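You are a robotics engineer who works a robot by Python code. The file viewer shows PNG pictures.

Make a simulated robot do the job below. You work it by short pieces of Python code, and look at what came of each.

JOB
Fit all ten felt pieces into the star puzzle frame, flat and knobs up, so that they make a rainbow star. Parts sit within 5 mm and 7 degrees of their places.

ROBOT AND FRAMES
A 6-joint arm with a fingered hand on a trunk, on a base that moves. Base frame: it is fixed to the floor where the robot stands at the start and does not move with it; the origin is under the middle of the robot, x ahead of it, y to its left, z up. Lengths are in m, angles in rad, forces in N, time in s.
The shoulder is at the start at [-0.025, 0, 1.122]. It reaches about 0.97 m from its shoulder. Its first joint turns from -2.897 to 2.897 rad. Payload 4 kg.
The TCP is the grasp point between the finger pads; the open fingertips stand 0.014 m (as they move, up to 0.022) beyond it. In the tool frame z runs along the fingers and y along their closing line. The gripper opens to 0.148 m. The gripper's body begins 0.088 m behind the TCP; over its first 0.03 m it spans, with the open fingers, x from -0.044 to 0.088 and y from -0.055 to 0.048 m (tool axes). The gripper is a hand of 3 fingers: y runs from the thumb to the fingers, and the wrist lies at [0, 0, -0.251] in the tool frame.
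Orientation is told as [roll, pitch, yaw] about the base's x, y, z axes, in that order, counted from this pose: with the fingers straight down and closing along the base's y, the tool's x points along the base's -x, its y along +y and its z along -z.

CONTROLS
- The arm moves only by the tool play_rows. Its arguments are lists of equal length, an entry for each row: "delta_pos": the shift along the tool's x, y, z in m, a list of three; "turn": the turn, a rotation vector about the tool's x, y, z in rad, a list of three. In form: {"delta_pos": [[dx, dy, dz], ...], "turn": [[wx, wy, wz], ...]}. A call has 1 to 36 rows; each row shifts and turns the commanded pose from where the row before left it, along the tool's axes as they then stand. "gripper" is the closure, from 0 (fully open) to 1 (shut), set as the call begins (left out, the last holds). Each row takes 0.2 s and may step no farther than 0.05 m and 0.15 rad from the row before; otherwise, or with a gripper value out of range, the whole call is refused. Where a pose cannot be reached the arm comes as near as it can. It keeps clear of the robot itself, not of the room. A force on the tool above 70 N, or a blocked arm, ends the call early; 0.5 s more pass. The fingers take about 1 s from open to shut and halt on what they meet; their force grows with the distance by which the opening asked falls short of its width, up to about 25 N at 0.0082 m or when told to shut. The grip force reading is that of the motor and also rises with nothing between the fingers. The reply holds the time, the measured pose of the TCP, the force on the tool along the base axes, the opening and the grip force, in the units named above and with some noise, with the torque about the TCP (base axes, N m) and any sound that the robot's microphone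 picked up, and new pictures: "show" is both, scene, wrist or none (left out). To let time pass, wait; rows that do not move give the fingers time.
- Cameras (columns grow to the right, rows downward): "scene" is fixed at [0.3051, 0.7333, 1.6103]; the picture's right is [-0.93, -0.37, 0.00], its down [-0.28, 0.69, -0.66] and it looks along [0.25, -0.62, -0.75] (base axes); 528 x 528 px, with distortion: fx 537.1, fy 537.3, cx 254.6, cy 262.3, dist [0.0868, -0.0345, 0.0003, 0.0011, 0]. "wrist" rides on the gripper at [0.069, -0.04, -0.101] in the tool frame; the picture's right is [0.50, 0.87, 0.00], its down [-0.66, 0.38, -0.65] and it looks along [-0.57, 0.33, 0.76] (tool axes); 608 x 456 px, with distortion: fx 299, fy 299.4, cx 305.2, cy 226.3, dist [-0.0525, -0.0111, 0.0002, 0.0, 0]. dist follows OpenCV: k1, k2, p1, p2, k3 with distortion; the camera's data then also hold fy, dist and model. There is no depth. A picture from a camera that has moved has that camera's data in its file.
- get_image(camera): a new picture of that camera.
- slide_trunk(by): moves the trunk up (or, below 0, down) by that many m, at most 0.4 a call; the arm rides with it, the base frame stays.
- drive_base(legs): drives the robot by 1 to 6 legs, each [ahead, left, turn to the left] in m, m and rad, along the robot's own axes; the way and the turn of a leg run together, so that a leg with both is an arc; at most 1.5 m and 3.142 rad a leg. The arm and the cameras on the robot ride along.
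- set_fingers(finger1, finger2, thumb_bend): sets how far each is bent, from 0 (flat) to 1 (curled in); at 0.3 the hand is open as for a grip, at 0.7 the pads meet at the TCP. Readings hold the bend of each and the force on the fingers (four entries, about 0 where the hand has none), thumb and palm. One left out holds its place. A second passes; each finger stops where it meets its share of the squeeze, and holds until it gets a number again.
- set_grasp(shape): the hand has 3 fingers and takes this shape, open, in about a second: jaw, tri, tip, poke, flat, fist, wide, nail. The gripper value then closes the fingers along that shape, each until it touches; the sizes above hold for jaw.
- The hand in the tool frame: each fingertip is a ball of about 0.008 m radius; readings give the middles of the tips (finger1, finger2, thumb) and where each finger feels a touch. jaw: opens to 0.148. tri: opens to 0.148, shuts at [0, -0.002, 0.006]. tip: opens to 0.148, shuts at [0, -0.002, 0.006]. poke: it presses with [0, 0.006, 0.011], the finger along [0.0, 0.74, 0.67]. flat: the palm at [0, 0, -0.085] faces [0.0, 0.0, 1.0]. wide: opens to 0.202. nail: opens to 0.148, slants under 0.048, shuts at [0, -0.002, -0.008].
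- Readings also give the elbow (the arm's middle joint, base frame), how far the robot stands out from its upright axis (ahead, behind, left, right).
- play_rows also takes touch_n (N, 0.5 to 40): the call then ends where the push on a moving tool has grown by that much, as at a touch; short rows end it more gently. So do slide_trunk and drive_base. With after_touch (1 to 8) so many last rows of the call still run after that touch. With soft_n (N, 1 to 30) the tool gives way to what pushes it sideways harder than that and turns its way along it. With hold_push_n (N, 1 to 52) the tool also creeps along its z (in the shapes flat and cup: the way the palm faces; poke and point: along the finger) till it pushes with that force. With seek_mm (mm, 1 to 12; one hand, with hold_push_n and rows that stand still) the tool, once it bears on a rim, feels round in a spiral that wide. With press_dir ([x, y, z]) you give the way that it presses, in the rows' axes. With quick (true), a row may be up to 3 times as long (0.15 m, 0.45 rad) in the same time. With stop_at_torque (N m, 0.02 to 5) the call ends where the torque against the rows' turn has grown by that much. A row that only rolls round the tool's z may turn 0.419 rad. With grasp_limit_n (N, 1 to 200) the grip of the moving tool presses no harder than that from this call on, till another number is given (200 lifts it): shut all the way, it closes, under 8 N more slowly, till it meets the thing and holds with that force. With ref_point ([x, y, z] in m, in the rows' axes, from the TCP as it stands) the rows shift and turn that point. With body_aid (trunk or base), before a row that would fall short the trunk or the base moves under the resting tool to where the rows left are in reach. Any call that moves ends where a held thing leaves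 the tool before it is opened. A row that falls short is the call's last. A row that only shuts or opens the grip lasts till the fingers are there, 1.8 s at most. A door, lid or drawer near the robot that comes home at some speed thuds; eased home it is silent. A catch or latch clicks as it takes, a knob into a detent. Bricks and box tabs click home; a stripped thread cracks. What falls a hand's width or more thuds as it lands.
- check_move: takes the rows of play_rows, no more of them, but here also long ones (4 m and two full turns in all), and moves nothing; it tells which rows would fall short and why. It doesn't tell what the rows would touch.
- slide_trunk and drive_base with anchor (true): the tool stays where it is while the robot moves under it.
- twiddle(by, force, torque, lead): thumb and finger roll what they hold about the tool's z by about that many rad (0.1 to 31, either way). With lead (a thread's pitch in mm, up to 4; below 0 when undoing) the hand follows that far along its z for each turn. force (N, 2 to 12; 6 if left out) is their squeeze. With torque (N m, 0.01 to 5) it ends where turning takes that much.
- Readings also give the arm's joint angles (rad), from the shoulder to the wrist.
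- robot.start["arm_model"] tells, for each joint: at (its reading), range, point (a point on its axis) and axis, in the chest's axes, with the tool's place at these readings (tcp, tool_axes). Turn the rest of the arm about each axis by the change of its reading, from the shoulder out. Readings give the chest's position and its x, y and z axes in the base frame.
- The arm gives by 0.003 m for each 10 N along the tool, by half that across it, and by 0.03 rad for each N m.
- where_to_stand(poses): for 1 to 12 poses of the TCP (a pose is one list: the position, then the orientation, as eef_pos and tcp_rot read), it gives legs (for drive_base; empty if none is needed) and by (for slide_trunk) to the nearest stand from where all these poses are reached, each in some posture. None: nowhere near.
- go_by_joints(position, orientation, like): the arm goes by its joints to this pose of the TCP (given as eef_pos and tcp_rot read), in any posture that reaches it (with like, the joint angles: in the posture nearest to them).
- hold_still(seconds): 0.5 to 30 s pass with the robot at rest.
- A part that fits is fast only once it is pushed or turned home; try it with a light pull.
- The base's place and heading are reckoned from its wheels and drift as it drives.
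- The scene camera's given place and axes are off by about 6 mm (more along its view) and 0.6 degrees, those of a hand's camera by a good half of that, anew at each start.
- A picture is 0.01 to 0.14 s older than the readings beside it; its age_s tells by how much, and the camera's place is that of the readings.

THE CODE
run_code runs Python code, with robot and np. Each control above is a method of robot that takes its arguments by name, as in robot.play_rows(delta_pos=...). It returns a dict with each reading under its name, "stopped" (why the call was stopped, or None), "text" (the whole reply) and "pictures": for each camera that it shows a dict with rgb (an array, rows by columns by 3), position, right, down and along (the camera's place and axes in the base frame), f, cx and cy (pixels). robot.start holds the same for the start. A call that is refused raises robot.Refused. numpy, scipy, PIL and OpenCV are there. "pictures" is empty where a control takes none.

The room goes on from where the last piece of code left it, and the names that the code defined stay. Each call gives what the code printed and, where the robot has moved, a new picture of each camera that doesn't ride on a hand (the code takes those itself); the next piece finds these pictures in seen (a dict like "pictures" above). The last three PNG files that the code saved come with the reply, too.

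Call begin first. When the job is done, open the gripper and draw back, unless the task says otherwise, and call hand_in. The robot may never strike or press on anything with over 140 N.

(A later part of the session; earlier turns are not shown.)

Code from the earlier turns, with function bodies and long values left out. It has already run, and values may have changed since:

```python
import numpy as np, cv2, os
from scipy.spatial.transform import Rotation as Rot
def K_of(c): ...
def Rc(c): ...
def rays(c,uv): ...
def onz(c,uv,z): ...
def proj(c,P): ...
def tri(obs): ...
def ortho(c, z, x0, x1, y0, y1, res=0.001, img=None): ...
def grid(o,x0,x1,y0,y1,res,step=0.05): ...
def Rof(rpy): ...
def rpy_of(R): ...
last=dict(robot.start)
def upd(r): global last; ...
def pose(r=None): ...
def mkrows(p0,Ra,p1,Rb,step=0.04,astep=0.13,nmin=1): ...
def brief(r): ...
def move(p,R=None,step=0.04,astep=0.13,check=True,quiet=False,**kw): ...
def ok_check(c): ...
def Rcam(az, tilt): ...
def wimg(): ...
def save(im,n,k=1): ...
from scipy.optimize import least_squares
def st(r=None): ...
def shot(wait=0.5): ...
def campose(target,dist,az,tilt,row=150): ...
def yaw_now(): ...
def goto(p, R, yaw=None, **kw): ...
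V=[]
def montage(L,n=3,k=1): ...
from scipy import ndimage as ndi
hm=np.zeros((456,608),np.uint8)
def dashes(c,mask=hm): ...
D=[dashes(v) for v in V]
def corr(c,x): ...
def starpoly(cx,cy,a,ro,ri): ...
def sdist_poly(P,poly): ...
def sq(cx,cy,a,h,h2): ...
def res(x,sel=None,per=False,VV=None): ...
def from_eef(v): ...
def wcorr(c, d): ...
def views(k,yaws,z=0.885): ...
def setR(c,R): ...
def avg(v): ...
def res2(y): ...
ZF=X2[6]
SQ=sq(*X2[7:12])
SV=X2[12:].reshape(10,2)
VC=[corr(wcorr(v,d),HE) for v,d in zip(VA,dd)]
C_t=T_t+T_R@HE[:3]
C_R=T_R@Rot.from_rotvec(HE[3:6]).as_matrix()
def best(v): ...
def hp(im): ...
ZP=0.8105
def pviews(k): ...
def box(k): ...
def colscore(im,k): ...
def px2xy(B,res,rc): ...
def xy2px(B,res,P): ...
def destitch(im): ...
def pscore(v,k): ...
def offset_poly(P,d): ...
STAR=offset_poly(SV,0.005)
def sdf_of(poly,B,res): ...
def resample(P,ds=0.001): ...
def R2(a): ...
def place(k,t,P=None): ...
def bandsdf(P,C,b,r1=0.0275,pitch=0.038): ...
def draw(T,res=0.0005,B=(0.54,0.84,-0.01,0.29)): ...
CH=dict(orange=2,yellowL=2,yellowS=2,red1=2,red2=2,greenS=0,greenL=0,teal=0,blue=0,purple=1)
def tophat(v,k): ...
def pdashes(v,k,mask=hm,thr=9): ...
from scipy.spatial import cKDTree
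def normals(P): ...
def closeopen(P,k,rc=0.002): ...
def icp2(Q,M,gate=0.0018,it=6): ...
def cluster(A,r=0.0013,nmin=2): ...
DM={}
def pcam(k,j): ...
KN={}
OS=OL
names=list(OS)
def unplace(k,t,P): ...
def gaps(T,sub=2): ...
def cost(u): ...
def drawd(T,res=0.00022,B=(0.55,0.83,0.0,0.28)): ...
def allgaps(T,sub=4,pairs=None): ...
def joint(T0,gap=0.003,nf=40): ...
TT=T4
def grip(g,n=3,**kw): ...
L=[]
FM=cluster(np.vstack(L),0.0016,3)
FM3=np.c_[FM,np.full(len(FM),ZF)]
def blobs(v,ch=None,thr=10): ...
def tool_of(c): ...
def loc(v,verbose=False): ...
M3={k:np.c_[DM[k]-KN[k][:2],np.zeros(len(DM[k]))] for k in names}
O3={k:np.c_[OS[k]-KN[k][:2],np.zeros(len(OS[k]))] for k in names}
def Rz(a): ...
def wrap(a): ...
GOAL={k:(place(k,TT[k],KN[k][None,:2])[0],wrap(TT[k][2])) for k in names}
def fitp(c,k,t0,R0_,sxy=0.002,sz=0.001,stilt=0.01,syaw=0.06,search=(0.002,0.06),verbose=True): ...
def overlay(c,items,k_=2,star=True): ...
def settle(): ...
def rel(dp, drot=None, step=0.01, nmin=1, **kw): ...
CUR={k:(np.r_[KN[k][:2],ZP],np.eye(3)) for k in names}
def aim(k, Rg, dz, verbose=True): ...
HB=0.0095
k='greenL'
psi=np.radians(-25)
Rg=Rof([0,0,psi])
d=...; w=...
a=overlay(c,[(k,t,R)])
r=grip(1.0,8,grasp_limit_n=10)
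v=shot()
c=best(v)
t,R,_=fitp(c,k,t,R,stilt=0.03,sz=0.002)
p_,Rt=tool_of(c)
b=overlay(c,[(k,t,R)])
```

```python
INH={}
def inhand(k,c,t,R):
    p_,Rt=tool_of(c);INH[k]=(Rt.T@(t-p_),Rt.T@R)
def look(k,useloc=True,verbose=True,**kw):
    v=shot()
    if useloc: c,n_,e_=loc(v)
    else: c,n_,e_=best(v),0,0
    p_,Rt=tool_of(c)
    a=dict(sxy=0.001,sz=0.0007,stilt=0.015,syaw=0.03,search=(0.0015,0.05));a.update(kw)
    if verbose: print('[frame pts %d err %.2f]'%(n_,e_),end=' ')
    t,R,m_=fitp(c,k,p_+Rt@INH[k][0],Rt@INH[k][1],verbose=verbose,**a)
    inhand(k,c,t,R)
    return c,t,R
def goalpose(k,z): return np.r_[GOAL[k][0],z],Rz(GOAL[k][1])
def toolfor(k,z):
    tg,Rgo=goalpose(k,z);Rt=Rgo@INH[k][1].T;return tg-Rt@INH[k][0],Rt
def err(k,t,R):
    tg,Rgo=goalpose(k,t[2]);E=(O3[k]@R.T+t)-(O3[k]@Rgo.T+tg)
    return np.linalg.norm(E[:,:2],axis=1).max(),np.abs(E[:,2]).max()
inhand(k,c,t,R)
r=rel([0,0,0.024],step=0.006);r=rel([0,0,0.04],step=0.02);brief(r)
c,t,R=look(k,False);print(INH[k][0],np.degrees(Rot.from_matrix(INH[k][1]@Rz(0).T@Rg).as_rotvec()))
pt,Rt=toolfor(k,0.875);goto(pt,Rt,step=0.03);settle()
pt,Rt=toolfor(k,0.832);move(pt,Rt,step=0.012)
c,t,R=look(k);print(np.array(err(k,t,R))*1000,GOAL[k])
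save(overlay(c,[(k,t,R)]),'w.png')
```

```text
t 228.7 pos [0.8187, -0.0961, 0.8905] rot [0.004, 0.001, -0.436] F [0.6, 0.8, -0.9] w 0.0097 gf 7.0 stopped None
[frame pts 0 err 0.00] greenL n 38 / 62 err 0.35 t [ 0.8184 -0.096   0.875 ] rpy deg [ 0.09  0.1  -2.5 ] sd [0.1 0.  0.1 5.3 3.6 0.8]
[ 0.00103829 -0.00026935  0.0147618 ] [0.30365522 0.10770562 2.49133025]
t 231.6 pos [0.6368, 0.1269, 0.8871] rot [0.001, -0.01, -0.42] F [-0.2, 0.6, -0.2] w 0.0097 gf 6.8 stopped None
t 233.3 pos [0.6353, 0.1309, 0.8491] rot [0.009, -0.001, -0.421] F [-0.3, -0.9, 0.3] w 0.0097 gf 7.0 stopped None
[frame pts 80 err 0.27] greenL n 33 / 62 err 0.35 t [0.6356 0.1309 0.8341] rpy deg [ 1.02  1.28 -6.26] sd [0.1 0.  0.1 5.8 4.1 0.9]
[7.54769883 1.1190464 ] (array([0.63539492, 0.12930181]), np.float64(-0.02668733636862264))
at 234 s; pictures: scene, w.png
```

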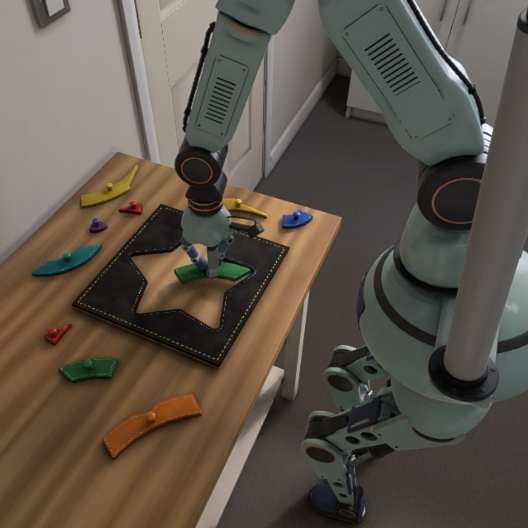

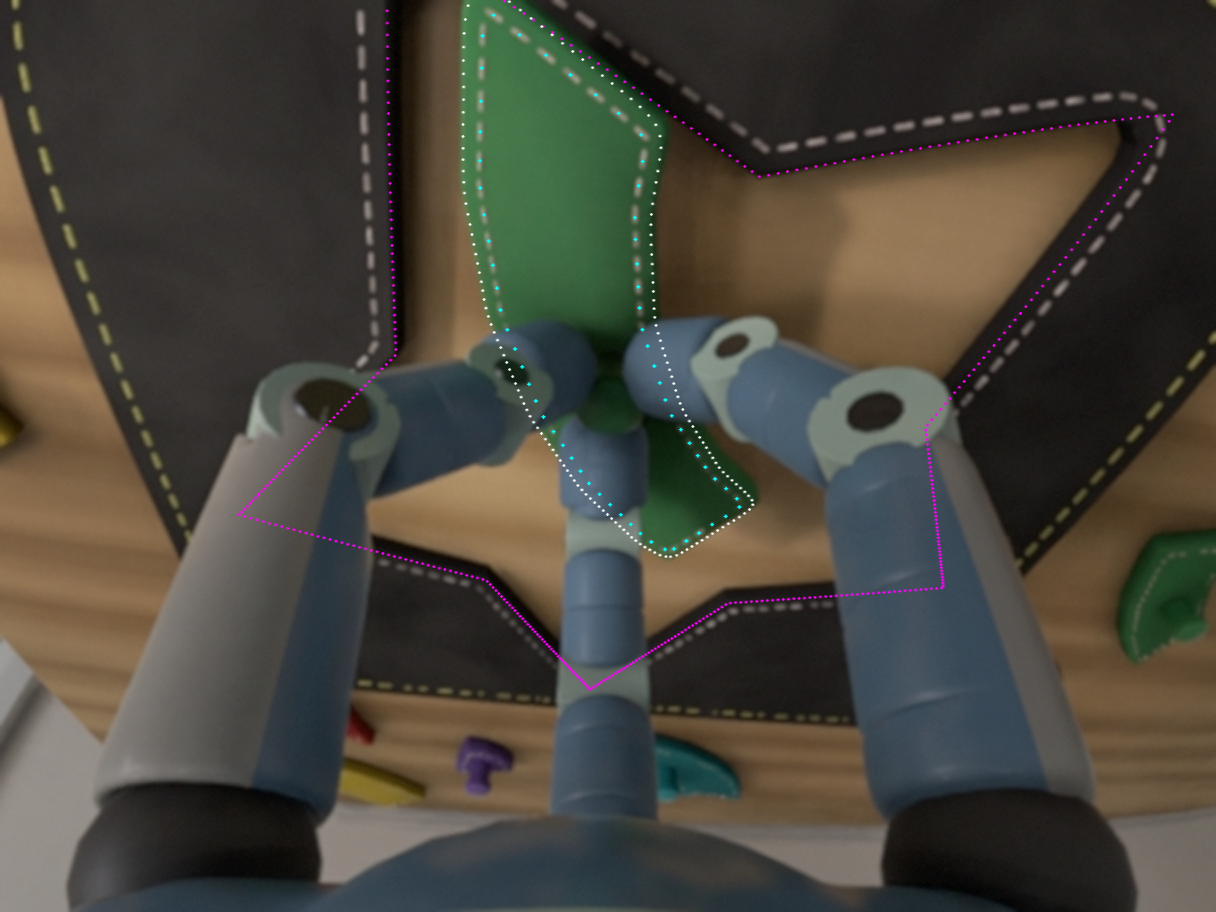

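```python
def yaw_in(k): return np.degrees(np.arctan2(INH[k][1][1,0],INH[k][1][0,0]))
for i in range(4):
    c,t,R=look(k);print(last['time'],yaw_in(k).round(2),(INH[k][0]*1000).round(2),last['fingertips'],last['finger forces'])
    upd(robot.hold_still(seconds=1.0))
```

```text
[frame pts 84 err 0.32] greenL n 34 / 62 err 0.31 t [0.6354 0.1309 0.8342] rpy deg [ 0.63  0.98 -4.44] sd [0.1 0.  0.1 5.7 3.6 0.9]
234.3 160.34 [ 0.81 -0.1  14.67] [[0.0114, 0.0062, 0.0041], [-0.0109, 0.0053, 0.0065], [-0.0001, -0.0123, 0.0059]] [5.6, 6.0, 0.0, 0.0, 6.4, 0.1]
[frame pts 84 err 0.34] greenL n 33 / 62 err 0.36 t [0.6354 0.131  0.8342] rpy deg [ 0.51  0.92 -4.43] sd [0.1 0.  0.1 5.8 3.7 0.9]
235.8 160.32 [ 0.82 -0.08 14.65] [[0.0114, 0.0062, 0.0041], [-0.0109, 0.0053, 0.0065], [-0.0001, -0.0123, 0.0059]] [5.7, 6.2, 0.0, 0.1, 6.5, 0.0]
[frame pts 87 err 0.29] greenL n 34 / 62 err 0.34 t [0.6354 0.1309 0.8342] rpy deg [ 0.6   0.95 -4.43] sd [0.1 0.  0.1 5.6 3.6 0.8]
237.3 160.33 [ 0.82 -0.09 14.65] [[0.0114, 0.0062, 0.0041], [-0.0109, 0.0053, 0.0065], [-0.0001, -0.0123, 0.0059]] [5.6, 6.2, 0.1, 0.1, 6.3, 0.1]
[frame pts 82 err 0.29] greenL n 36 / 62 err 0.44 t [0.6353 0.131  0.8341] rpy deg [ 0.08  0.88 -2.09] sd [0.1 0.  0.1 5.1 3.9 1. ]
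238.8 157.99 [ 0.95 -0.04 14.72] [[0.0114, 0.0062, 0.0041], [-0.0104, 0.0057, 0.0061], [-0.0004, -0.0118, 0.0048]] [6.0, 5.6, 0.0, 0.0, 6.2, 0.0]
at 240 s; pictures: scene
```

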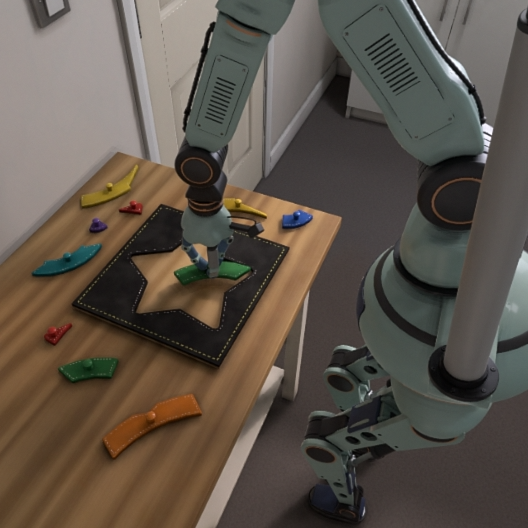

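```python
def watch(k,n=10):
    for i in range(n):
        c,t,R=look(k,False,False,search=(0.001,0.08));print(last['time'],yaw_in(k).round(2),(INH[k][0]*1000).round(2),last['fingertips'],last['finger forces'],last['grasp_force'],last['grip_width'])
watch(k,16)
```

```text
240.3 159.24 [ 0.9  -0.14 14.68] [[0.0115, 0.0058, 0.0058], [-0.0104, 0.0063, 0.0062], [-0.0004, -0.0118, 0.0048]] [5.4, 5.9, 0.0, 0.1, 6.2, 0.0] 6.9 0.01
240.8 159.27 [ 0.89 -0.14 14.65] [[0.0115, 0.0058, 0.0058], [-0.0104, 0.0063, 0.0062], [-0.0004, -0.0118, 0.0048]] [5.3, 5.8, 0.1, 0.1, 6.2, 0.1] 6.8 0.01
241.3 159.25 [ 0.87 -0.11 14.68] [[0.0115, 0.0058, 0.0058], [-0.0104, 0.0063, 0.0062], [-0.0004, -0.0118, 0.0048]] [5.3, 5.9, 0.0, 0.0, 6.0, 0.0] 6.8 0.01
241.8 159.27 [ 0.92 -0.16 14.59] [[0.0115, 0.0058, 0.0058], [-0.0104, 0.0063, 0.0062], [-0.0004, -0.0118, 0.0048]] [5.4, 5.9, 0.1, 0.0, 6.3, 0.0] 7.2 0.01
242.4 159.24 [ 0.86 -0.11 14.72] [[0.0115, 0.0058, 0.0058], [-0.0104, 0.0063, 0.0062], [-0.0004, -0.0118, 0.0048]] [5.3, 6.0, 0.1, 0.0, 6.2, 0.0] 6.9 0.01
242.9 159.23 [ 0.87 -0.09 14.71] [[0.0115, 0.0058, 0.0058], [-0.0104, 0.0063, 0.0062], [-0.0004, -0.0118, 0.0048]] [5.3, 6.0, 0.1, 0.1, 6.2, 0.0] 7.0 0.01
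243.4 159.24 [ 0.86 -0.1  14.68] [[0.0115, 0.0058, 0.0058], [-0.0104, 0.0063, 0.0062], [-0.0004, -0.0118, 0.0048]] [5.3, 5.9, 0.1, 0.1, 6.2, 0.0] 6.9 0.01
243.9 159.28 [ 0.93 -0.16 14.59] [[0.0115, 0.0058, 0.0058], [-0.0104, 0.0063, 0.0062], [-0.0004, -0.0118, 0.0048]] [5.2, 5.9, 0.1, 0.0, 6.2, 0.0] 7.2 0.01
244.4 159.24 [ 0.87 -0.12 14.67] [[0.0115, 0.0058, 0.0058], [-0.0104, 0.0063, 0.0062], [-0.0004, -0.0118, 0.0048]] [5.3, 5.8, 0.0, 0.1, 6.3, 0.0] 7.5 0.01
244.9 159.25 [ 0.88 -0.13 14.63] [[0.0115, 0.0058, 0.0058], [-0.0104, 0.0063, 0.0062], [-0.0004, -0.0118, 0.0048]] [5.3, 5.9, 0.1, 0.0, 6.1, 0.0] 6.9 0.01
245.4 158.13 [ 1.    0.03 14.63] [[0.0109, 0.007, 0.0062], [-0.0106, 0.006, 0.0053], [-0.0004, -0.0118, 0.0048]] [5.8, 6.0, 0.0, 0.0, 5.9, 0.0] 7.0 0.01
245.9 158.12 [ 0.98  0.03 14.64] [[0.0109, 0.007, 0.0062], [-0.0106, 0.006, 0.0053], [-0.0004, -0.0118, 0.0048]] [5.8, 5.9, 0.1, 0.0, 5.8, 0.0] 6.9 0.01
246.4 159.72 [ 0.83 -0.   14.73] [[0.0113, 0.0067, 0.0049], [-0.0106, 0.0053, 0.0059], [-0.0004, -0.0118, 0.0048]] [5.7, 6.5, 0.0, 0.0, 6.3, 0.0] 7.0 0.01
246.9 159.81 [ 0.8  -0.01 14.8 ] [[0.0113, 0.0067, 0.0049], [-0.0106, 0.0053, 0.0059], [-0.0004, -0.0118, 0.0048]] [5.8, 6.5, 0.0, 0.0, 6.3, 0.1] 7.0 0.0101
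247.5 159.83 [ 0.81 -0.01 14.8 ] [[0.0113, 0.0067, 0.0049], [-0.0106, 0.0053, 0.0059], [-0.0004, -0.0118, 0.0048]] [5.7, 6.4, 0.0, 0.0, 6.3, 0.0] 6.8 0.0101
248.0 159.83 [ 0.82 -0.02 14.76] [[0.0113, 0.0067, 0.0049], [-0.0106, 0.0053, 0.0059], [-0.0004, -0.0118, 0.0048]] [5.8, 6.4, 0.0, 0.0, 6.3, 0.0] 6.5 0.0101
at 248 s; pictures: scene
```

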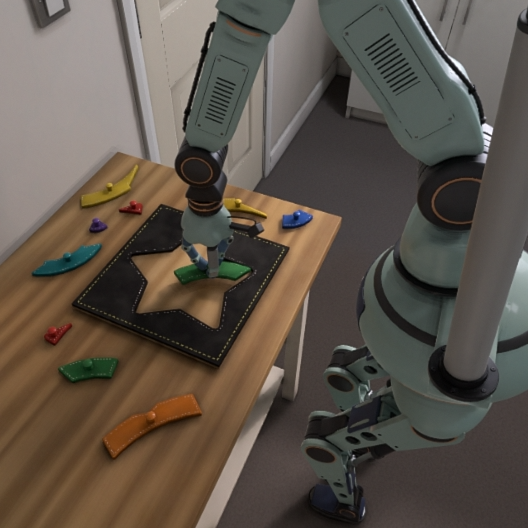

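```python
rel([0.028,0.004,0.0]);rel([0,0,-0.012],step=0.004,touch_n=3);brief(last)
r=grip(1.0,5,grasp_limit_n=200);brief(r)
watch(k,20)
```

```text
t 250.3 pos [0.6643, 0.1361, 0.836] rot [0.009, -0.003, -0.421] F [0.6, -0.3, -0.5] w 0.0102 gf 6.6 stopped None
t 251.4 pos [0.6644, 0.1362, 0.836] rot [0.009, -0.003, -0.421] F [-0.3, -0.3, -0.1] w 0.0101 gf 17.5 stopped None
251.9 159.93 [ 1.02 -0.03 14.23] [[0.0103, 0.0068, 0.0047], [-0.0102, 0.0056, 0.0063], [-0.0003, -0.0111, 0.0054]] [15.0, 15.7, 0.0, 0.0, 16.5, 0.1] 17.0 0.0101
252.4 159.96 [ 1.02 -0.06 14.23] [[0.0103, 0.0068, 0.0047], [-0.0102, 0.0056, 0.0063], [-0.0003, -0.0111, 0.0054]] [15.1, 15.7, 0.0, 0.1, 16.5, 0.0] 17.6 0.0101
252.9 159.94 [ 1.02 -0.03 14.23] [[0.0103, 0.0068, 0.0047], [-0.0102, 0.0056, 0.0063], [-0.0003, -0.0111, 0.0054]] [15.0, 15.7, 0.0, 0.0, 16.6, 0.0] 17.4 0.0101
253.4 159.94 [ 1.04 -0.04 14.19] [[0.0103, 0.0068, 0.0047], [-0.0102, 0.0056, 0.0063], [-0.0003, -0.0111, 0.0054]] [15.1, 15.7, 0.1, 0.0, 16.6, 0.1] 18.0 0.0101
254.0 159.97 [ 1.04 -0.05 14.22] [[0.0103, 0.0068, 0.0047], [-0.0102, 0.0056, 0.0063], [-0.0003, -0.0111, 0.0054]] [15.1, 15.7, 0.1, 0.1, 16.5, 0.1] 17.1 0.0101
254.5 159.51 [ 1.05  0.01 14.33] [[0.0103, 0.0068, 0.0047], [-0.0102, 0.0061, 0.0059], [-0.0003, -0.0111, 0.0054]] [15.7, 15.7, 0.0, 0.0, 15.9, 0.0] 17.7 0.01
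255.0 159.45 [ 1.08 -0.   14.28] [[0.0103, 0.0068, 0.0047], [-0.0102, 0.0061, 0.0059], [-0.0003, -0.0111, 0.0054]] [15.7, 15.7, 0.0, 0.0, 15.8, 0.0] 17.5 0.01
255.5 159.43 [ 1.05  0.02 14.29] [[0.0103, 0.0068, 0.0047], [-0.0102, 0.0061, 0.0059], [-0.0003, -0.0111, 0.0054]] [15.6, 15.7, 0.1, 0.0, 15.7, 0.1] 17.6 0.01
256.0 159.45 [ 1.1  -0.01 14.23] [[0.0103, 0.0068, 0.0047], [-0.0102, 0.0061, 0.0059], [-0.0003, -0.0111, 0.0054]] [15.8, 15.6, 0.0, 0.0, 15.9, 0.0] 17.5 0.01
256.5 159.42 [ 1.09  0.01 14.26] [[0.0103, 0.0068, 0.0047], [-0.0102, 0.0061, 0.0059], [-0.0003, -0.0111, 0.0054]] [15.6, 15.7, 0.1, 0.0, 15.8, 0.0] 17.7 0.01
257.0 159.43 [ 1.05  0.02 14.3 ] [[0.0103, 0.0068, 0.0047], [-0.0102, 0.0061, 0.0059], [-0.0003, -0.0111, 0.0054]] [15.7, 15.7, 0.0, 0.0, 15.8, 0.0] 17.6 0.01
257.5 159.44 [ 1.05  0.01 14.3 ] [[0.0103, 0.0068, 0.0047], [-0.0102, 0.0061, 0.0059], [-0.0003, -0.0111, 0.0054]] [15.7, 15.6, 0.0, 0.1, 15.8, 0.0] 17.5 0.01
258.0 159.85 [ 1.05  0.04 14.15] [[0.0103, 0.0068, 0.0047], [-0.0102, 0.0061, 0.0059], [-0.0003, -0.0111, 0.0054]] [15.7, 16.3, 0.1, 0.0, 15.5, 0.1] 17.6 0.01
258.6 160.12 [ 1.    0.06 14.26] [[0.0103, 0.0068, 0.0047], [-0.0102, 0.0061, 0.0059], [-0.0003, -0.0111, 0.0054]] [15.8, 16.4, 0.0, 0.0, 15.5, 0.0] 17.4 0.01
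259.1 160.12 [ 1.01  0.05 14.23] [[0.0103, 0.0068, 0.0047], [-0.0102, 0.0061, 0.0059], [-0.0003, -0.0111, 0.0054]] [15.7, 16.3, 0.0, 0.0, 15.5, 0.0] 17.3 0.01
259.6 160.11 [ 1.01  0.06 14.25] [[0.0103, 0.0068, 0.0047], [-0.0102, 0.0061, 0.0059], [-0.0003, -0.0111, 0.0054]] [15.7, 16.4, 0.0, 0.1, 15.5, 0.0] 17.7 0.01
260.1 160.14 [ 1.    0.05 14.25] [[0.0103, 0.0068, 0.0047], [-0.0102, 0.0061, 0.0059], [-0.0003, -0.0111, 0.0054]] [15.7, 16.3, 0.1, 0.2, 15.5, 0.0] 17.5 0.01
260.6 160.09 [ 1.02  0.05 14.23] [[0.0103, 0.0068, 0.0047], [-0.0102, 0.0061, 0.0059], [-0.0003, -0.0111, 0.0054]] [15.5, 16.3, 0.0, 0.0, 15.5, 0.0] 16.6 0.01
261.1 159.71 [ 1.08 -0.05 14.23] [[0.0103, 0.0068, 0.0047], [-0.0102, 0.0061, 0.0059], [-0.0003, -0.0111, 0.0054]] [15.4, 16.1, 0.0, 0.0, 15.6, 0.1] 17.8 0.01
261.6 159.71 [ 1.06 -0.05 14.26] [[0.0103, 0.0068, 0.0047], [-0.0102, 0.0061, 0.0059], [-0.0003, -0.0111, 0.0054]] [15.4, 16.1, 0.0, 0.1, 15.6, 0.0] 17.5 0.01
at 262 s; pictures: scene
```

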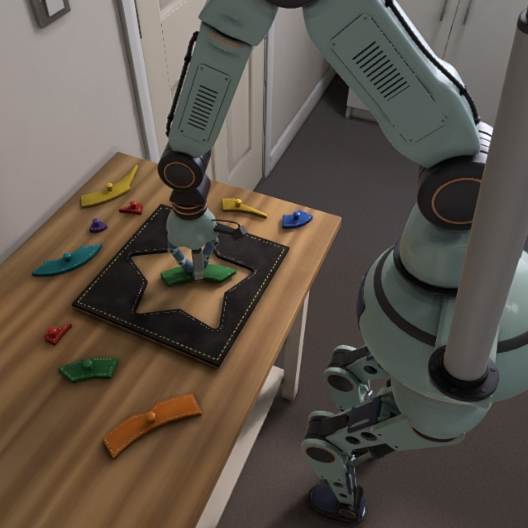

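```python
c,t,R=look(k)
r=rel([0,0,-0.009],step=0.001,touch_n=2.5);brief(r)
c,t,R=look(k);print(last['force'])
def servo(k,z,tol=0.0005,n=6,tilt=True,off=(0,0)):
    for i in range(n):
        c,t,R=look(k,verbose=False,search=(0.0015,0.06))
        tg,Rgo=goalpose(k,z);tg[:2]+=off
        e=err(k,t-np.r_[off,0],R);w=Rot.from_matrix(Rgo@R.T).as_rotvec()
        print(' servo',i,'xy err mm',((t-tg)*1000).round(2),'rot deg',np.degrees(-w).round(2),'max',(np.array(e)*1000).round(2),'F',last['force'])
        if e[0]<tol and abs(t[2]-z)<0.001 and (e[1]<0.001 or not tilt): return True,c,t,R
        if i==n-1: break
        if not tilt or e[1]<0.0008: w[:2]=0
        p_,Rt=tool_of(c)
        d=tg-(p_+Rot.from_rotvec(w).as_matrix()@(t-p_))
        if abs(d[2])<0.0006:d[2]=0
        rel(d,w,step=0.006,nmin=2)
    return False,c,t,R
rel([0,0,0.013],step=0.005)
ok,c,t,R=servo(k,0.828);save(overlay(c,[(k,t,R)]),'w.png')
```

```text
[frame pts 81 err 0.21] greenL n 37 / 62 err 0.31 t [0.6632 0.1366 0.8219] rpy deg [ 0.11  1.49 -3.76] sd [0.1 0.  0.1 5.  3.5 0.8]
t 263.9 pos [0.6646, 0.1363, 0.8321] rot [0.009, -0.003, -0.421] F [-0.9, 0.1, -0.3] w 0.01 gf 21.2 stopped stopped in row 6: the force on the tool changed by as much as was asked; the commanded pose now lies on the row's line, as far along as the tool got
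[frame pts 77 err 0.27] greenL n 36 / 62 err 0.4 t [0.6626 0.1363 0.8183] rpy deg [ 0.41  0.38 -3.88] sd [0.1 0.  0.1 5.  3.5 0.9]
[1.2, -0.2, 0.7]
 servo 0 xy err mm [27.1   7.87  2.77] rot deg [ 0.18  0.66 -2.78] max [29.97  0.68] F [-0.1, -0.4, -0.7]
 servo 1 xy err mm [0.59 0.   1.12] rot deg [ 0.22  0.66 -0.05] max [0.63 0.65] F [0.5, 1.4, -0.2]
 servo 2 xy err mm [-0.27 -0.35  0.01] rot deg [ 0.21  0.69 -0.03] max [0.46 0.69] F [0.1, 0.5, -0.6]
at 269 s; pictures: scene, w.png
```

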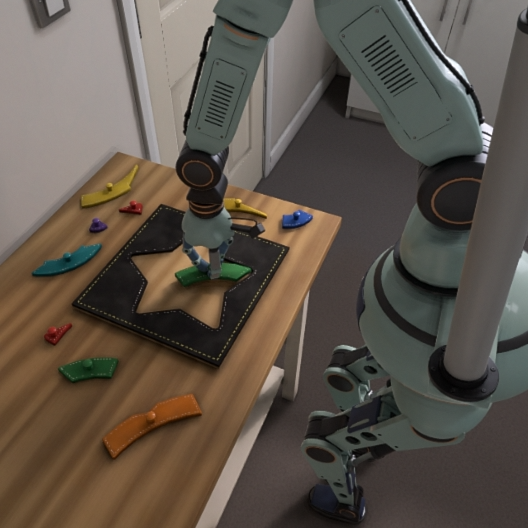

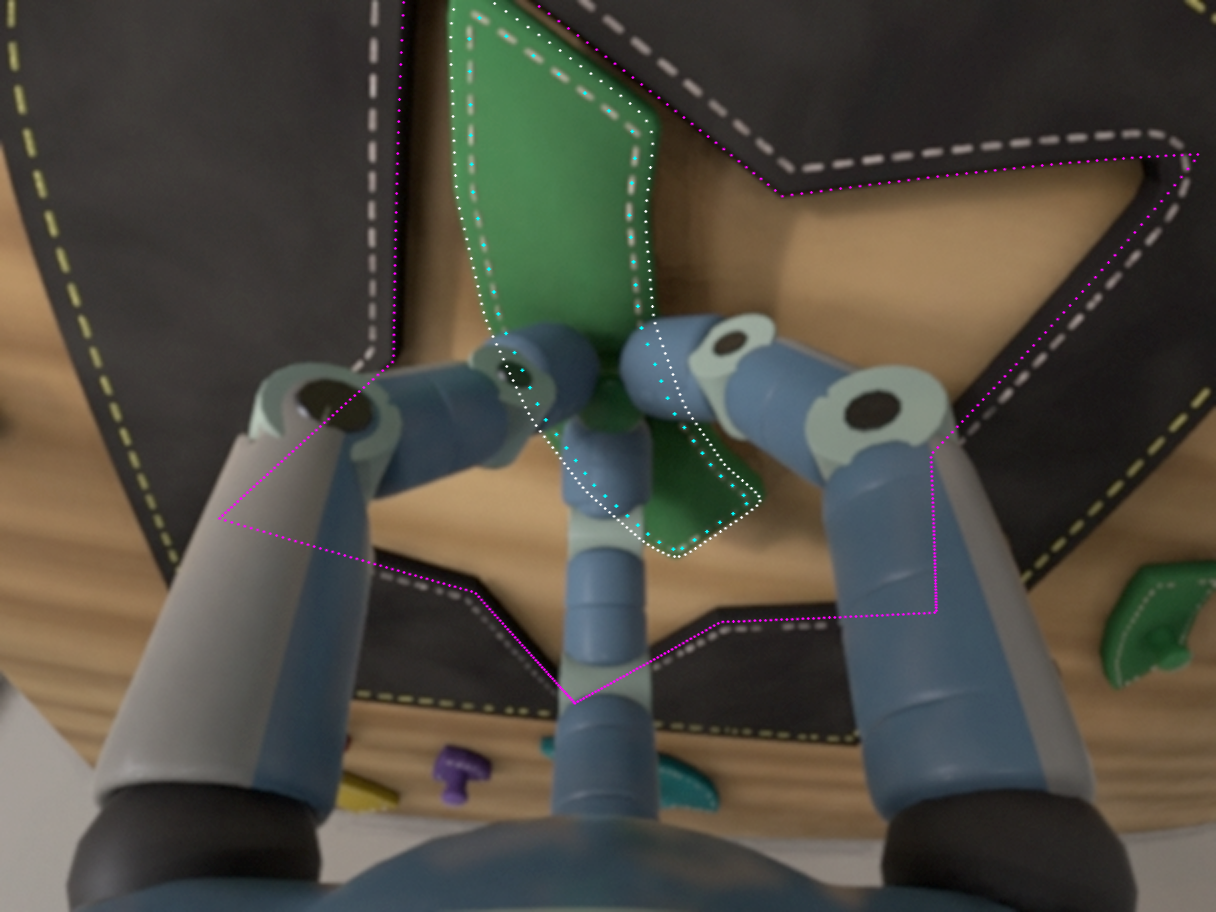

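```python
ZS=0.8182
r=rel([0,0,-0.0075],step=0.0015,touch_n=3);brief(r)
ok,c,t,R=servo(k,0.8203,tol=0.0005,tilt=False)
r=rel([0,0,-0.005],step=0.001,touch_n=2.5);brief(r)
c,t,R=look(k);print(np.array(err(k,t,R))*1000,last['force'])
r=grip(0.84,5);brief(r)
def seat(k,t=None,R=None,verbose=True):
    v=shot();c,n_,e_=loc(v)
    if t is None: t,R=CUR[k]
    a=np.arctan2(R[1,0],R[0,0])
    t,R,m_=fitp(c,k,np.r_[t[:2],ZS],Rz(a),sz=0.001,stilt=0.02,search=(0.0025,0.09),verbose=verbose)
    CUR[k]=(t,R);tg,Rgo=goalpose(k,ZS)
    print('  ',k,'off goal mm',((t-tg)*1000).round(2),'deg',np.degrees(Rot.from_matrix(R@Rgo.T).as_rotvec()).round(2),'max',(np.array(err(k,t,R))*1000).round(2),'frame pts',n_)
    return c,t,R
c,t,R=seat(k,t,R)
rel([0,0,0.03],step=0.006)
c,t,R=seat(k);save(overlay(c,[(k,t,R)]),'w.png')
```

```text
t 270.3 pos [0.6359, 0.1271, 0.8337] rot [0.011, -0.001, -0.374] F [-0.2, 0.2, -0.6] w 0.01 gf 17.6 stopped None
 servo 0 xy err mm [-0.36 -0.27 -0.89] rot deg [ 0.19  0.69 -0.05] max [0.47 0.7 ] F [-0.4, 0.2, -1.3]
t 272.1 pos [0.6348, 0.1282, 0.8326] rot [0.011, -0.001, -0.374] F [-0.9, 0.7, 0.2] w 0.0101 gf 17.7 stopped stopped in row 4: the force on the tool changed by as much as was asked; the commanded pose now lies on the row's line, as far along as the tool got
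[frame pts 53 err 0.29] greenL n 35 / 62 err 0.27 t [0.6354 0.1284 0.8183] rpy deg [ 0.07  0.13 -1.18] sd [0.1 0.  0.1 4.9 3.8 0.8]
[1.34482548 0.11534626] [0.2, -0.8, 0.1]
t 274.4 pos [0.6348, 0.1283, 0.8325] rot [0.011, -0.001, -0.374] F [-0.4, -1.0, 0.0] w 0.0255 gf 0.0 stopped None
greenL n 43 / 62 err 0.32 t [0.6354 0.1282 0.8184] rpy deg [-0.24 -0.08 -1.21] sd [0.  0.  0.1 4.4 3.3 0.7]
   greenL off goal mm [ 0.05 -1.05  0.22] deg [-0.25 -0.08  0.32] max [1.44 0.16] frame pts 52
greenL n 42 / 62 err 0.3 t [0.6354 0.1283 0.8184] rpy deg [-0.29 -0.09 -1.22] sd [0.1 0.  0.2 5.3 4.5 0.9]
   greenL off goal mm [-0.02 -1.05  0.23] deg [-0.29 -0.08  0.31] max [1.41 0.19] frame pts 83
at 277 s; pictures: scene, w.png
```

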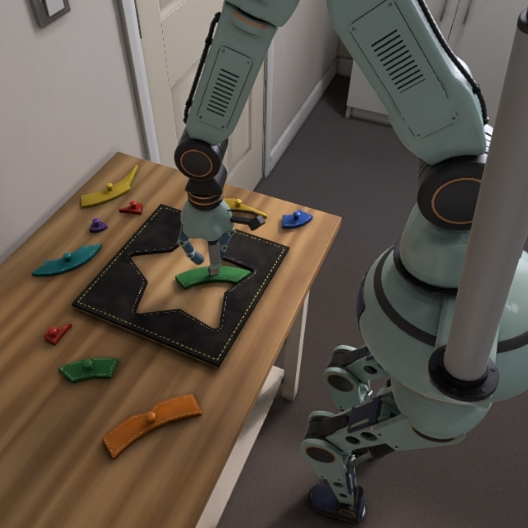

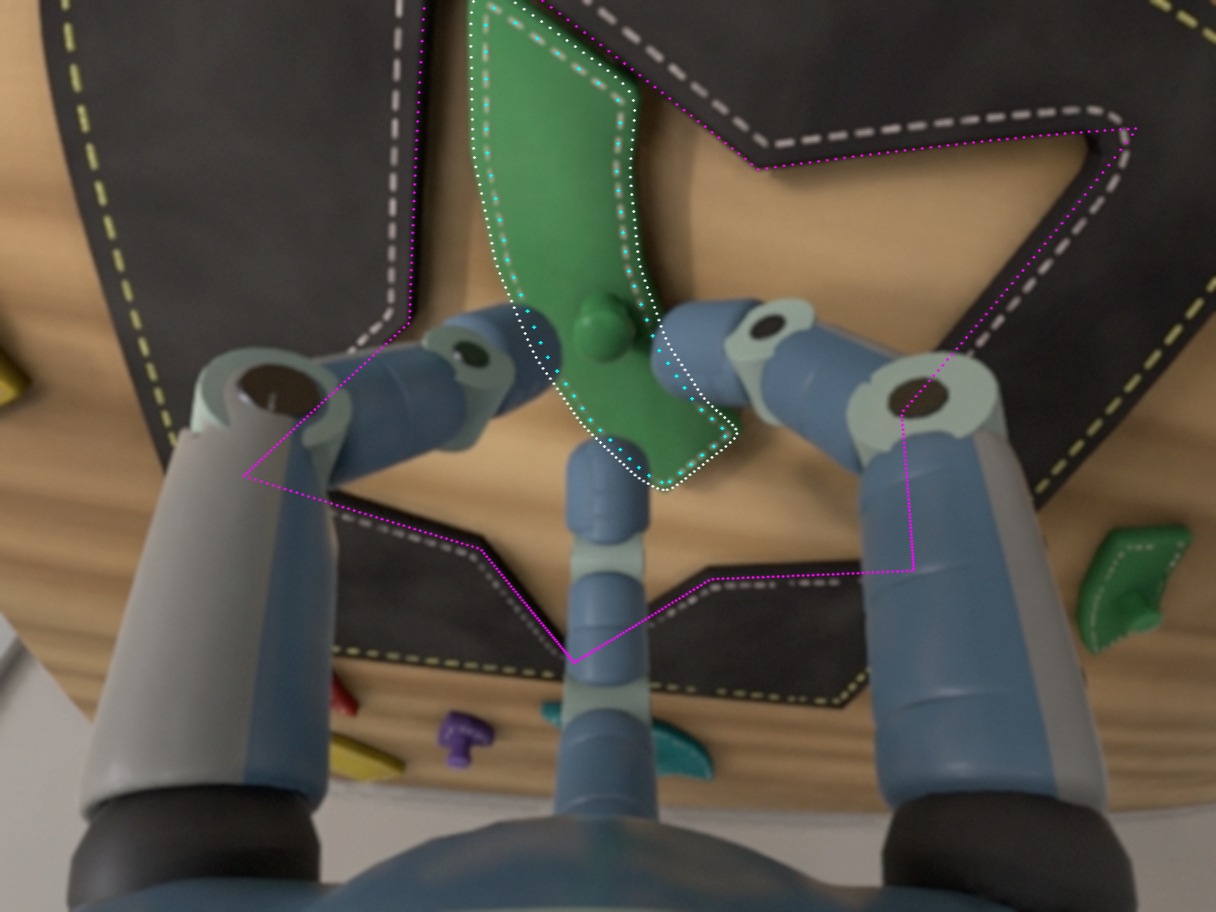

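```python
def aim(k,Rg,dz,useloc=False,verbose=False):
    v=shot();c=loc(v)[0] if useloc else best(v)
    t,R,n_=fitp(c,k,*CUR[k],sz=0.0007,stilt=0.003,verbose=verbose,search=(0.0025,0.06))
    p,Rt=tool_of(c)
    want=t+[0,0,HB+dz]-Rg@np.array([0.0005,0,0.006])
    d=want-p;print(' aim n',n_,'/',len(M3[k]),'d mm',(d*1000).round(2))
    return d,Rot.from_matrix(Rg@Rt.T).as_rotvec(),c,t,R
def grasp(k,Rg,useloc=False,dz=0.024):
    d,w,c,t,R=aim(k,Rg,dz,useloc)
    assert np.linalg.norm(d)<0.012
    if np.linalg.norm(d[:2])>0.0015: rel(d,w,nmin=2);d,w,c,t,R=aim(k,Rg,dz,useloc)
    r=rel(d+[0,0,-dz+0.001],w*(np.linalg.norm(w)>0.012),step=0.004,touch_n=4)
    assert not r['stopped'],r['stopped']
    for i in range(3):
        d,w,c,t,R=aim(k,Rg,0,useloc)
        if np.linalg.norm(d[:2])<0.0008 and abs(d[2])<0.0005: break
        rel(d,w*(np.linalg.norm(w)>0.012),nmin=2)
    grip(1.0,4,grasp_limit_n=8);r=grip(1.0,4,grasp_limit_n=200)
    print(' grip',r['grip_width'],r['finger forces'],r['force'])
    v=shot();c=loc(v)[0] if useloc else best(v)
    t,R,_=fitp(c,k,t,R,stilt=0.03,sz=0.002,search=(0.0025,0.15));inhand(k,c,t,R);print(' in tool',(INH[k][0]*1000).round(1))
    return c,t,R
def release(k,t,R,g=0.85):
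    r=grip(g,5)
    c,t,R=seat(k,t,R,False)
    rel([0,0,0.03],step=0.006)
    return seat(k)
Rg=Rof([0,0,-0.38])
c,t,R=grasp(k,Rg,True,0.029)
ok,c,t,R=servo(k,ZS+0.001,tol=0.0004,tilt=False,n=8)
```

```text
aim n 42 / 62 d mm [ 0.03 -1.58  1.02]
 aim n 43 / 62 d mm [-0.42  1.06 -0.51]
 aim n 42 / 62 d mm [ 0.91 -1.07 -0.89]
 aim n 40 / 62 d mm [-0.58  0.37  0.08]
 grip 0.0096 [21.9, 21.5, 0.1, 0.1, 22.6, 0.0] [-0.4, 0.7, 0.2]
greenL n 35 / 62 err 0.36 t [0.6357 0.1279 0.8195] rpy deg [-1.32 -0.05 -3.05] sd [0.1 0.  0.1 5.4 3.6 0.8]
 in tool [ 0.8  0.3 14. ]
 servo 0 xy err mm [ 0.33 -1.43  0.34] rot deg [-1.3   0.02 -1.51] max [3.29 1.07] F [0.6, 0.1, 0.7]
 servo 1 xy err mm [-0.26 -0.04  1.16] rot deg [-1.26 -0.06 -0.13] max [0.35 1.01] F [0.5, -0.5, -0.6]
 servo 2 xy err mm [-0.35 -0.   -0.41] rot deg [-1.26 -0.02 -0.12] max [0.45 1.03] F [-0.5, -0.5, -0.2]
 servo 3 xy err mm [ 0.58  0.46 -0.46] rot deg [-1.33  0.03 -0.14] max [0.82 1.11] F [-0.1, 0.3, 0.5]
 servo 4 xy err mm [ 0.99 -0.5  -0.55] rot deg [-1.3  -0.02 -0.13] max [1.25 1.06] F [0.0, -0.3, 0.5]
 servo 5 xy err mm [-0.29  0.04 -0.54] rot deg [-1.29 -0.01  0.39] max [0.69 1.06] F [0.1, -0.3, 0.3]
 servo 6 xy err mm [-0.4   0.05 -0.55] rot deg [-1.27 -0.   -0.13] max [0.52 1.04] F [0.0, 0.9, -0.8]
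 servo 7 xy err mm [ 0.15  0.19 -0.59] rot deg [-0.82 -0.5   0.48] max [0.72 0.44] F [-0.2, 0.4, 0.1]
at 294 s; pictures: scene
```

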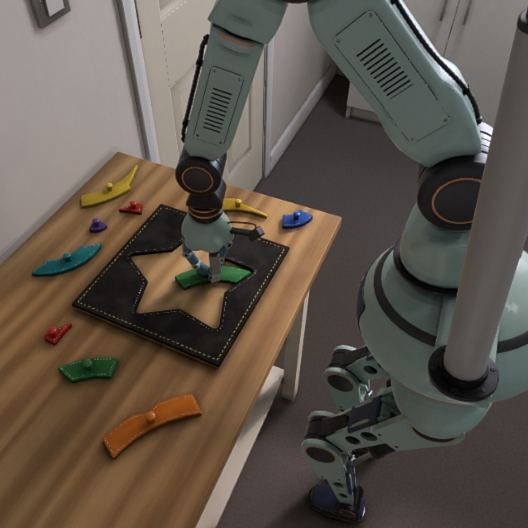

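```python
c,t,R=release(k,t,R)
def servo(k,z,tol=0.0005,n=7,tilt=True,off=(0,0),ztol=0.001):
    for i in range(n):
        c,t,R=look(k,verbose=False,search=(0.0015,0.06))
        tg,Rgo=goalpose(k,z);tg[:2]+=off
        e=err(k,t-np.r_[off,0],R);w=Rot.from_matrix(Rgo@R.T).as_rotvec()
        print(' servo',i,'err mm',((t-tg)*1000).round(2),'rot deg',np.degrees(-w).round(2),'max',(np.array(e)*1000).round(2),'F',last['force'])
        if e[0]<tol*(1+0.1*i) and abs(t[2]-z)<ztol and (e[1]<0.001 or not tilt): return True,c,t,R
        if i==n-1: break
        if not tilt or e[1]<0.0008: w[:2]=0
        p_,Rt=tool_of(c)
        d=tg-(p_+Rot.from_rotvec(w).as_matrix()@(t-p_))
        if abs(d[2])<0.0005:d[2]=0
        if np.linalg.norm(d[:2])<0.0015: d[:2]*=0.65
        if abs(w[2])<0.012: w[2]*=0.7
        rel(d,w,step=0.006,nmin=2)
    return False,c,t,R
PLACED=['greenL']
def finger_clear(k,psi_place):
    out=[]
    for j in PLACED:
        if j==k: continue
        dv=CUR[j][0][:2]-GOAL[k][0];dist=np.linalg.norm(dv)
        if dist<0.06:
            a=np.arctan2(dv[1],dv[0]);out.append((j,round(dist*1000),round(min(abs(np.degrees(wrap(a-psi_place-np.radians(f_)))) for f_ in (30,150,-90)))))
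    return out
def approach(k,psi,Rg=None):
    Rg=Rof([0,0,psi]) if Rg is None else Rg
    settle();p_,_=pose()
    if p_[2]<0.87: rel([0,0,0.875-p_[2]],step=0.02)
    grip(0.8,2)
    r=goto([*CUR[k][0][:2],0.875],Rg,yaw=psi,quiet=True);assert r is not None and not r['stopped']
    settle();r=move([*CUR[k][0][:2],0.851],Rg,quiet=True,step=0.012);assert r is not None and not r['stopped']
    return Rg
def carry(k,psi_place,z=0.8295):
    rel([0,0,0.016],step=0.004);rel([0,0,0.045],step=0.02);settle()
    c,t,R=look(k,False,search=(0.0015,0.12))
    pt,Rt=toolfor(k,0.872);r=goto(pt,Rt,yaw=psi_place,step=0.03,quiet=True);assert r is not None and not r['stopped']
    c,t,R=look(k,search=(0.0015,0.12))
    pt,Rt=toolfor(k,0.85);move(pt,Rt,step=0.012,quiet=True)
    ok,c,t,R=servo(k,0.848,tol=0.002,ztol=0.003)
    rel([0,0,z-t[2]],step=0.005,touch_n=4);assert not last['stopped'],last['stopped']
    return servo(k,z)
k='yellowS'
for ps in range(-240,70,15): print(ps,finger_clear(k,np.radians(ps)+GOAL[k][1]),end='; ')
```

```text
greenL off goal mm [0.09 0.07 0.2 ] deg [0.33 0.27 0.34] max [0.45 0.24] frame pts 55
greenL n 44 / 62 err 0.32 t [0.6354 0.1294 0.8183] rpy deg [ 0.1   0.19 -1.2 ] sd [0.1 0.  0.2 5.4 4.4 0.9]
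   greenL off goal mm [0.05 0.09 0.15] deg [0.1  0.18 0.33] max [0.47 0.17] frame pts 85
-240 [('greenL', 39, 56)]; -225 [('greenL', 39, 41)]; -210 [('greenL', 39, 26)]; -195 [('greenL', 39, 11)]; -180 [('greenL', 39, 4)]; -165 [('greenL', 39, 19)]; -150 [('greenL', 39, 34)]; -135 [('greenL', 39, 49)]; -120 [('greenL', 39, 56)]; -105 [('greenL', 39, 41)]; -90 [('greenL', 39, 26)]; -75 [('greenL', 39, 11)]; -60 [('greenL', 39, 4)]; -45 [('greenL', 39, 19)]; -30 [('greenL', 39, 34)]; -15 [('greenL', 39, 49)]; 0 [('greenL', 39, 56)]; 15 [('greenL', 39, 41)]; 30 [('greenL', 39, 26)]; 45 [('greenL', 39, 11)]; 60 [('greenL', 39, 4)];
at 298 s; pictures: scene
```

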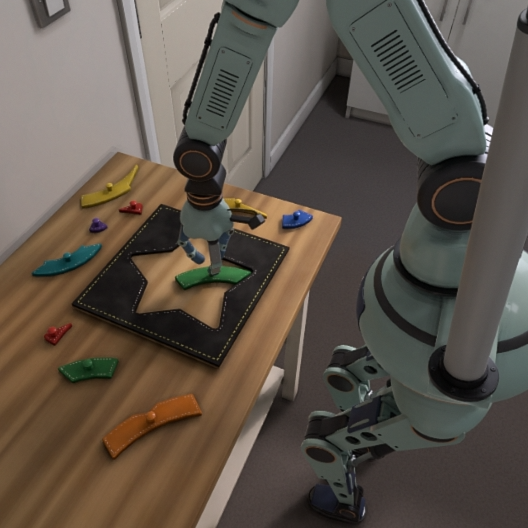

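```python
k='yellowS';psi=np.radians(-8)
Rg=approach(k,psi)
c,t,R=grasp(k,Rg,False,0.025);a=overlay(c,[(k,t,R)],star=False)
ok,c,t,R=carry(k,psi+GOAL[k][1])
b=overlay(c,[(k,t,R)]+[(j,*CUR[j]) for j in PLACED])
save(np.hstack([a[:700,200:1000],b[:700,200:1000]]),'w.png')
```

```text
aim n 31 / 40 d mm [-0.03  0.18  0.88]
 aim n 29 / 40 d mm [0.8  0.13 0.52]
 aim n 27 / 40 d mm [ 0.05 -0.19 -0.71]
 aim n 25 / 40 d mm [-0.11  0.88 -1.25]
 grip 0.0102 [21.6, 21.3, 0.1, 0.0, 21.6, 0.0] [-0.3, -0.7, -1.0]
yellowS n 16 / 40 err 0.43 t [ 0.6695 -0.083   0.8125] rpy deg [-2.21  0.18  0.57] sd [ 0.2  0.1  0.4 27.   6.4  2.7]
 in tool [ 1.   0.9 12.5]
[frame pts 0 err 0.00] yellowS n 16 / 40 err 0.31 t [ 0.6689 -0.0818  0.8734] rpy deg [-2.49  0.31  1.4 ] sd [ 0.1  0.1  0.3 13.8  5.4  2.5]
[frame pts 121 err 0.31] yellowS n 17 / 40 err 0.63 t [0.6322 0.0905 0.8709] rpy deg [-0.11 -0.11  5.84] sd [ 0.2  0.1  0.4 13.4  6.2  3.1]
 servo 0 err mm [1.86 1.1  4.07] rot deg [-0.1  -0.13 -0.04] max [2.19 0.15] F [-0.4, 0.4, -0.1]
 servo 1 err mm [ 1.12 -0.61  0.48] rot deg [-0.11 -0.15 -0.02] max [1.28 0.17] F [-0.5, -0.5, 0.5]
 servo 0 err mm [ 0.83  0.4  -1.28] rot deg [-0.28 -0.33  0.42] max [1.12 0.39] F [-0.5, -0.4, 0.3]
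 servo 1 err mm [1.12 0.08 0.25] rot deg [-0.43 -0.34  0.12] max [1.16 0.4 ] F [0.8, -0.4, -0.6]
 servo 2 err mm [1.15 0.02 0.24] rot deg [-0.41 -0.3   0.15] max [1.19 0.36] F [0.2, 0.3, -1.0]
 servo 3 err mm [ 0.16 -0.3   0.22] rot deg [-0.42 -0.36  0.13] max [0.49 0.43] F [0.1, -0.2, -0.5]
at 325 s; pictures: scene, w.png
```

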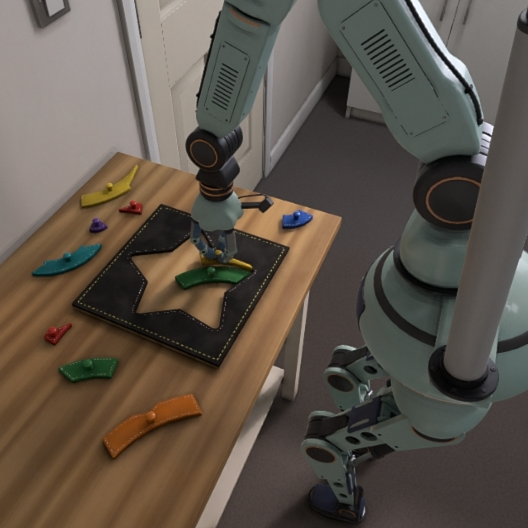

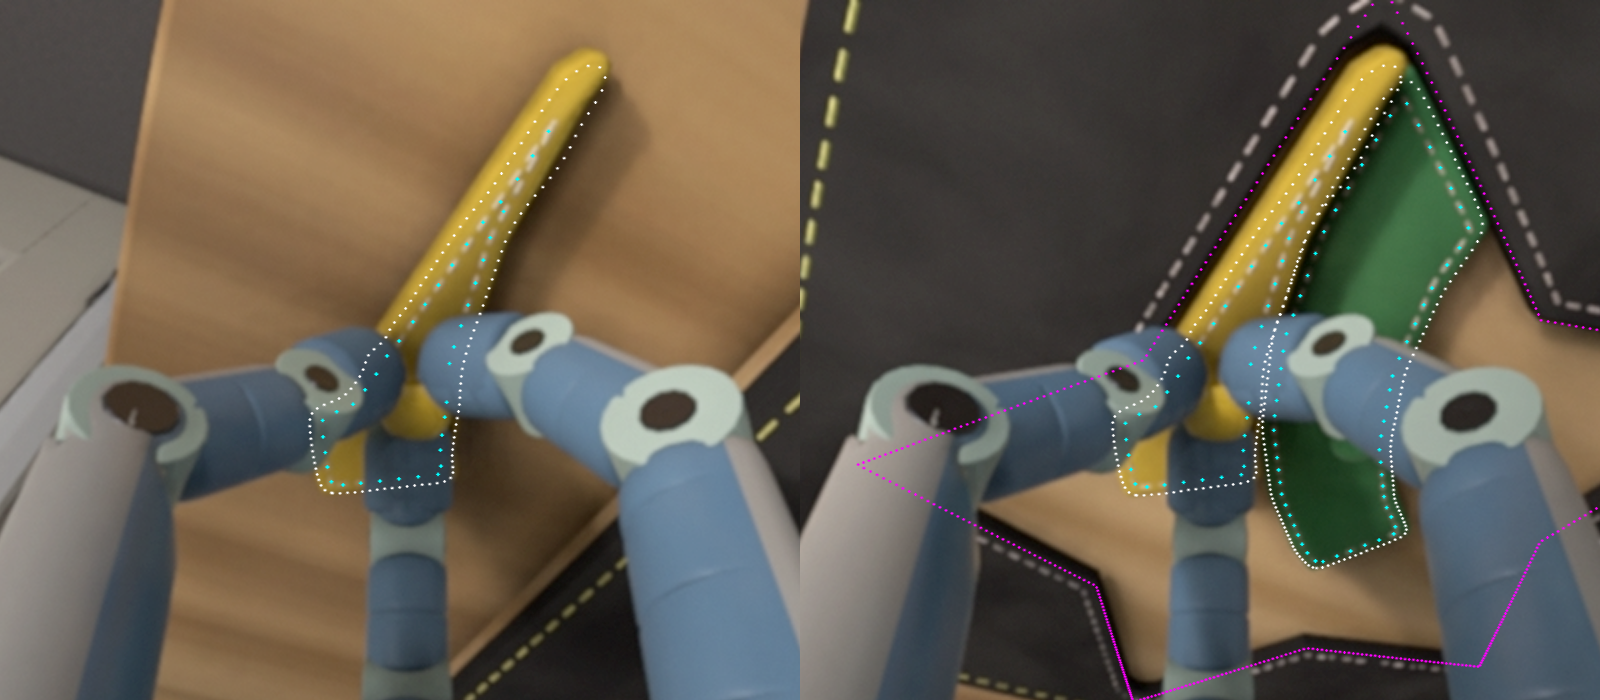

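```python
TH=0.0085
def ov2(c,k,t,R,k_=4,pad=25):
    A=proj(c,O3[k][::3]@R.T+t);Bm=proj(c,(O3[k][::3]-[0,0,TH])@R.T+t)
    x0,y0=np.maximum(np.vstack([A,Bm]).min(0).astype(int)-pad,0);x1,y1=np.vstack([A,Bm]).max(0).astype(int)+pad
    im=cv2.resize(np.ascontiguousarray(c['rgb'][y0:y1,x0:x1]),None,fx=k_,fy=k_,interpolation=cv2.INTER_CUBIC)
    im=(255*(im/255.)**0.8).astype(np.uint8)
    for P,col in((A,(255,255,255)),(Bm,(255,0,0))):
        for q in (P-[x0,y0]+0.5)*k_-0.5: cv2.circle(im,tuple(np.round(q*16).astype(int)),14,col,-1,cv2.LINE_AA,4)
    return im
def hcat(L):
    H=max(a.shape[0] for a in L);return np.hstack([np.pad(a,((0,H-a.shape[0]),(0,4),(0,0))) for a in L])
save(ov2(c,k,t,R),'w.png')
save(hcat([ov2(pcam(k,j),k,np.r_[KN[k][:2],ZP],np.eye(3),3,10) for j in range(4)]),'m.png')
```

```text
at 325 s; pictures: w.png, m.png
```

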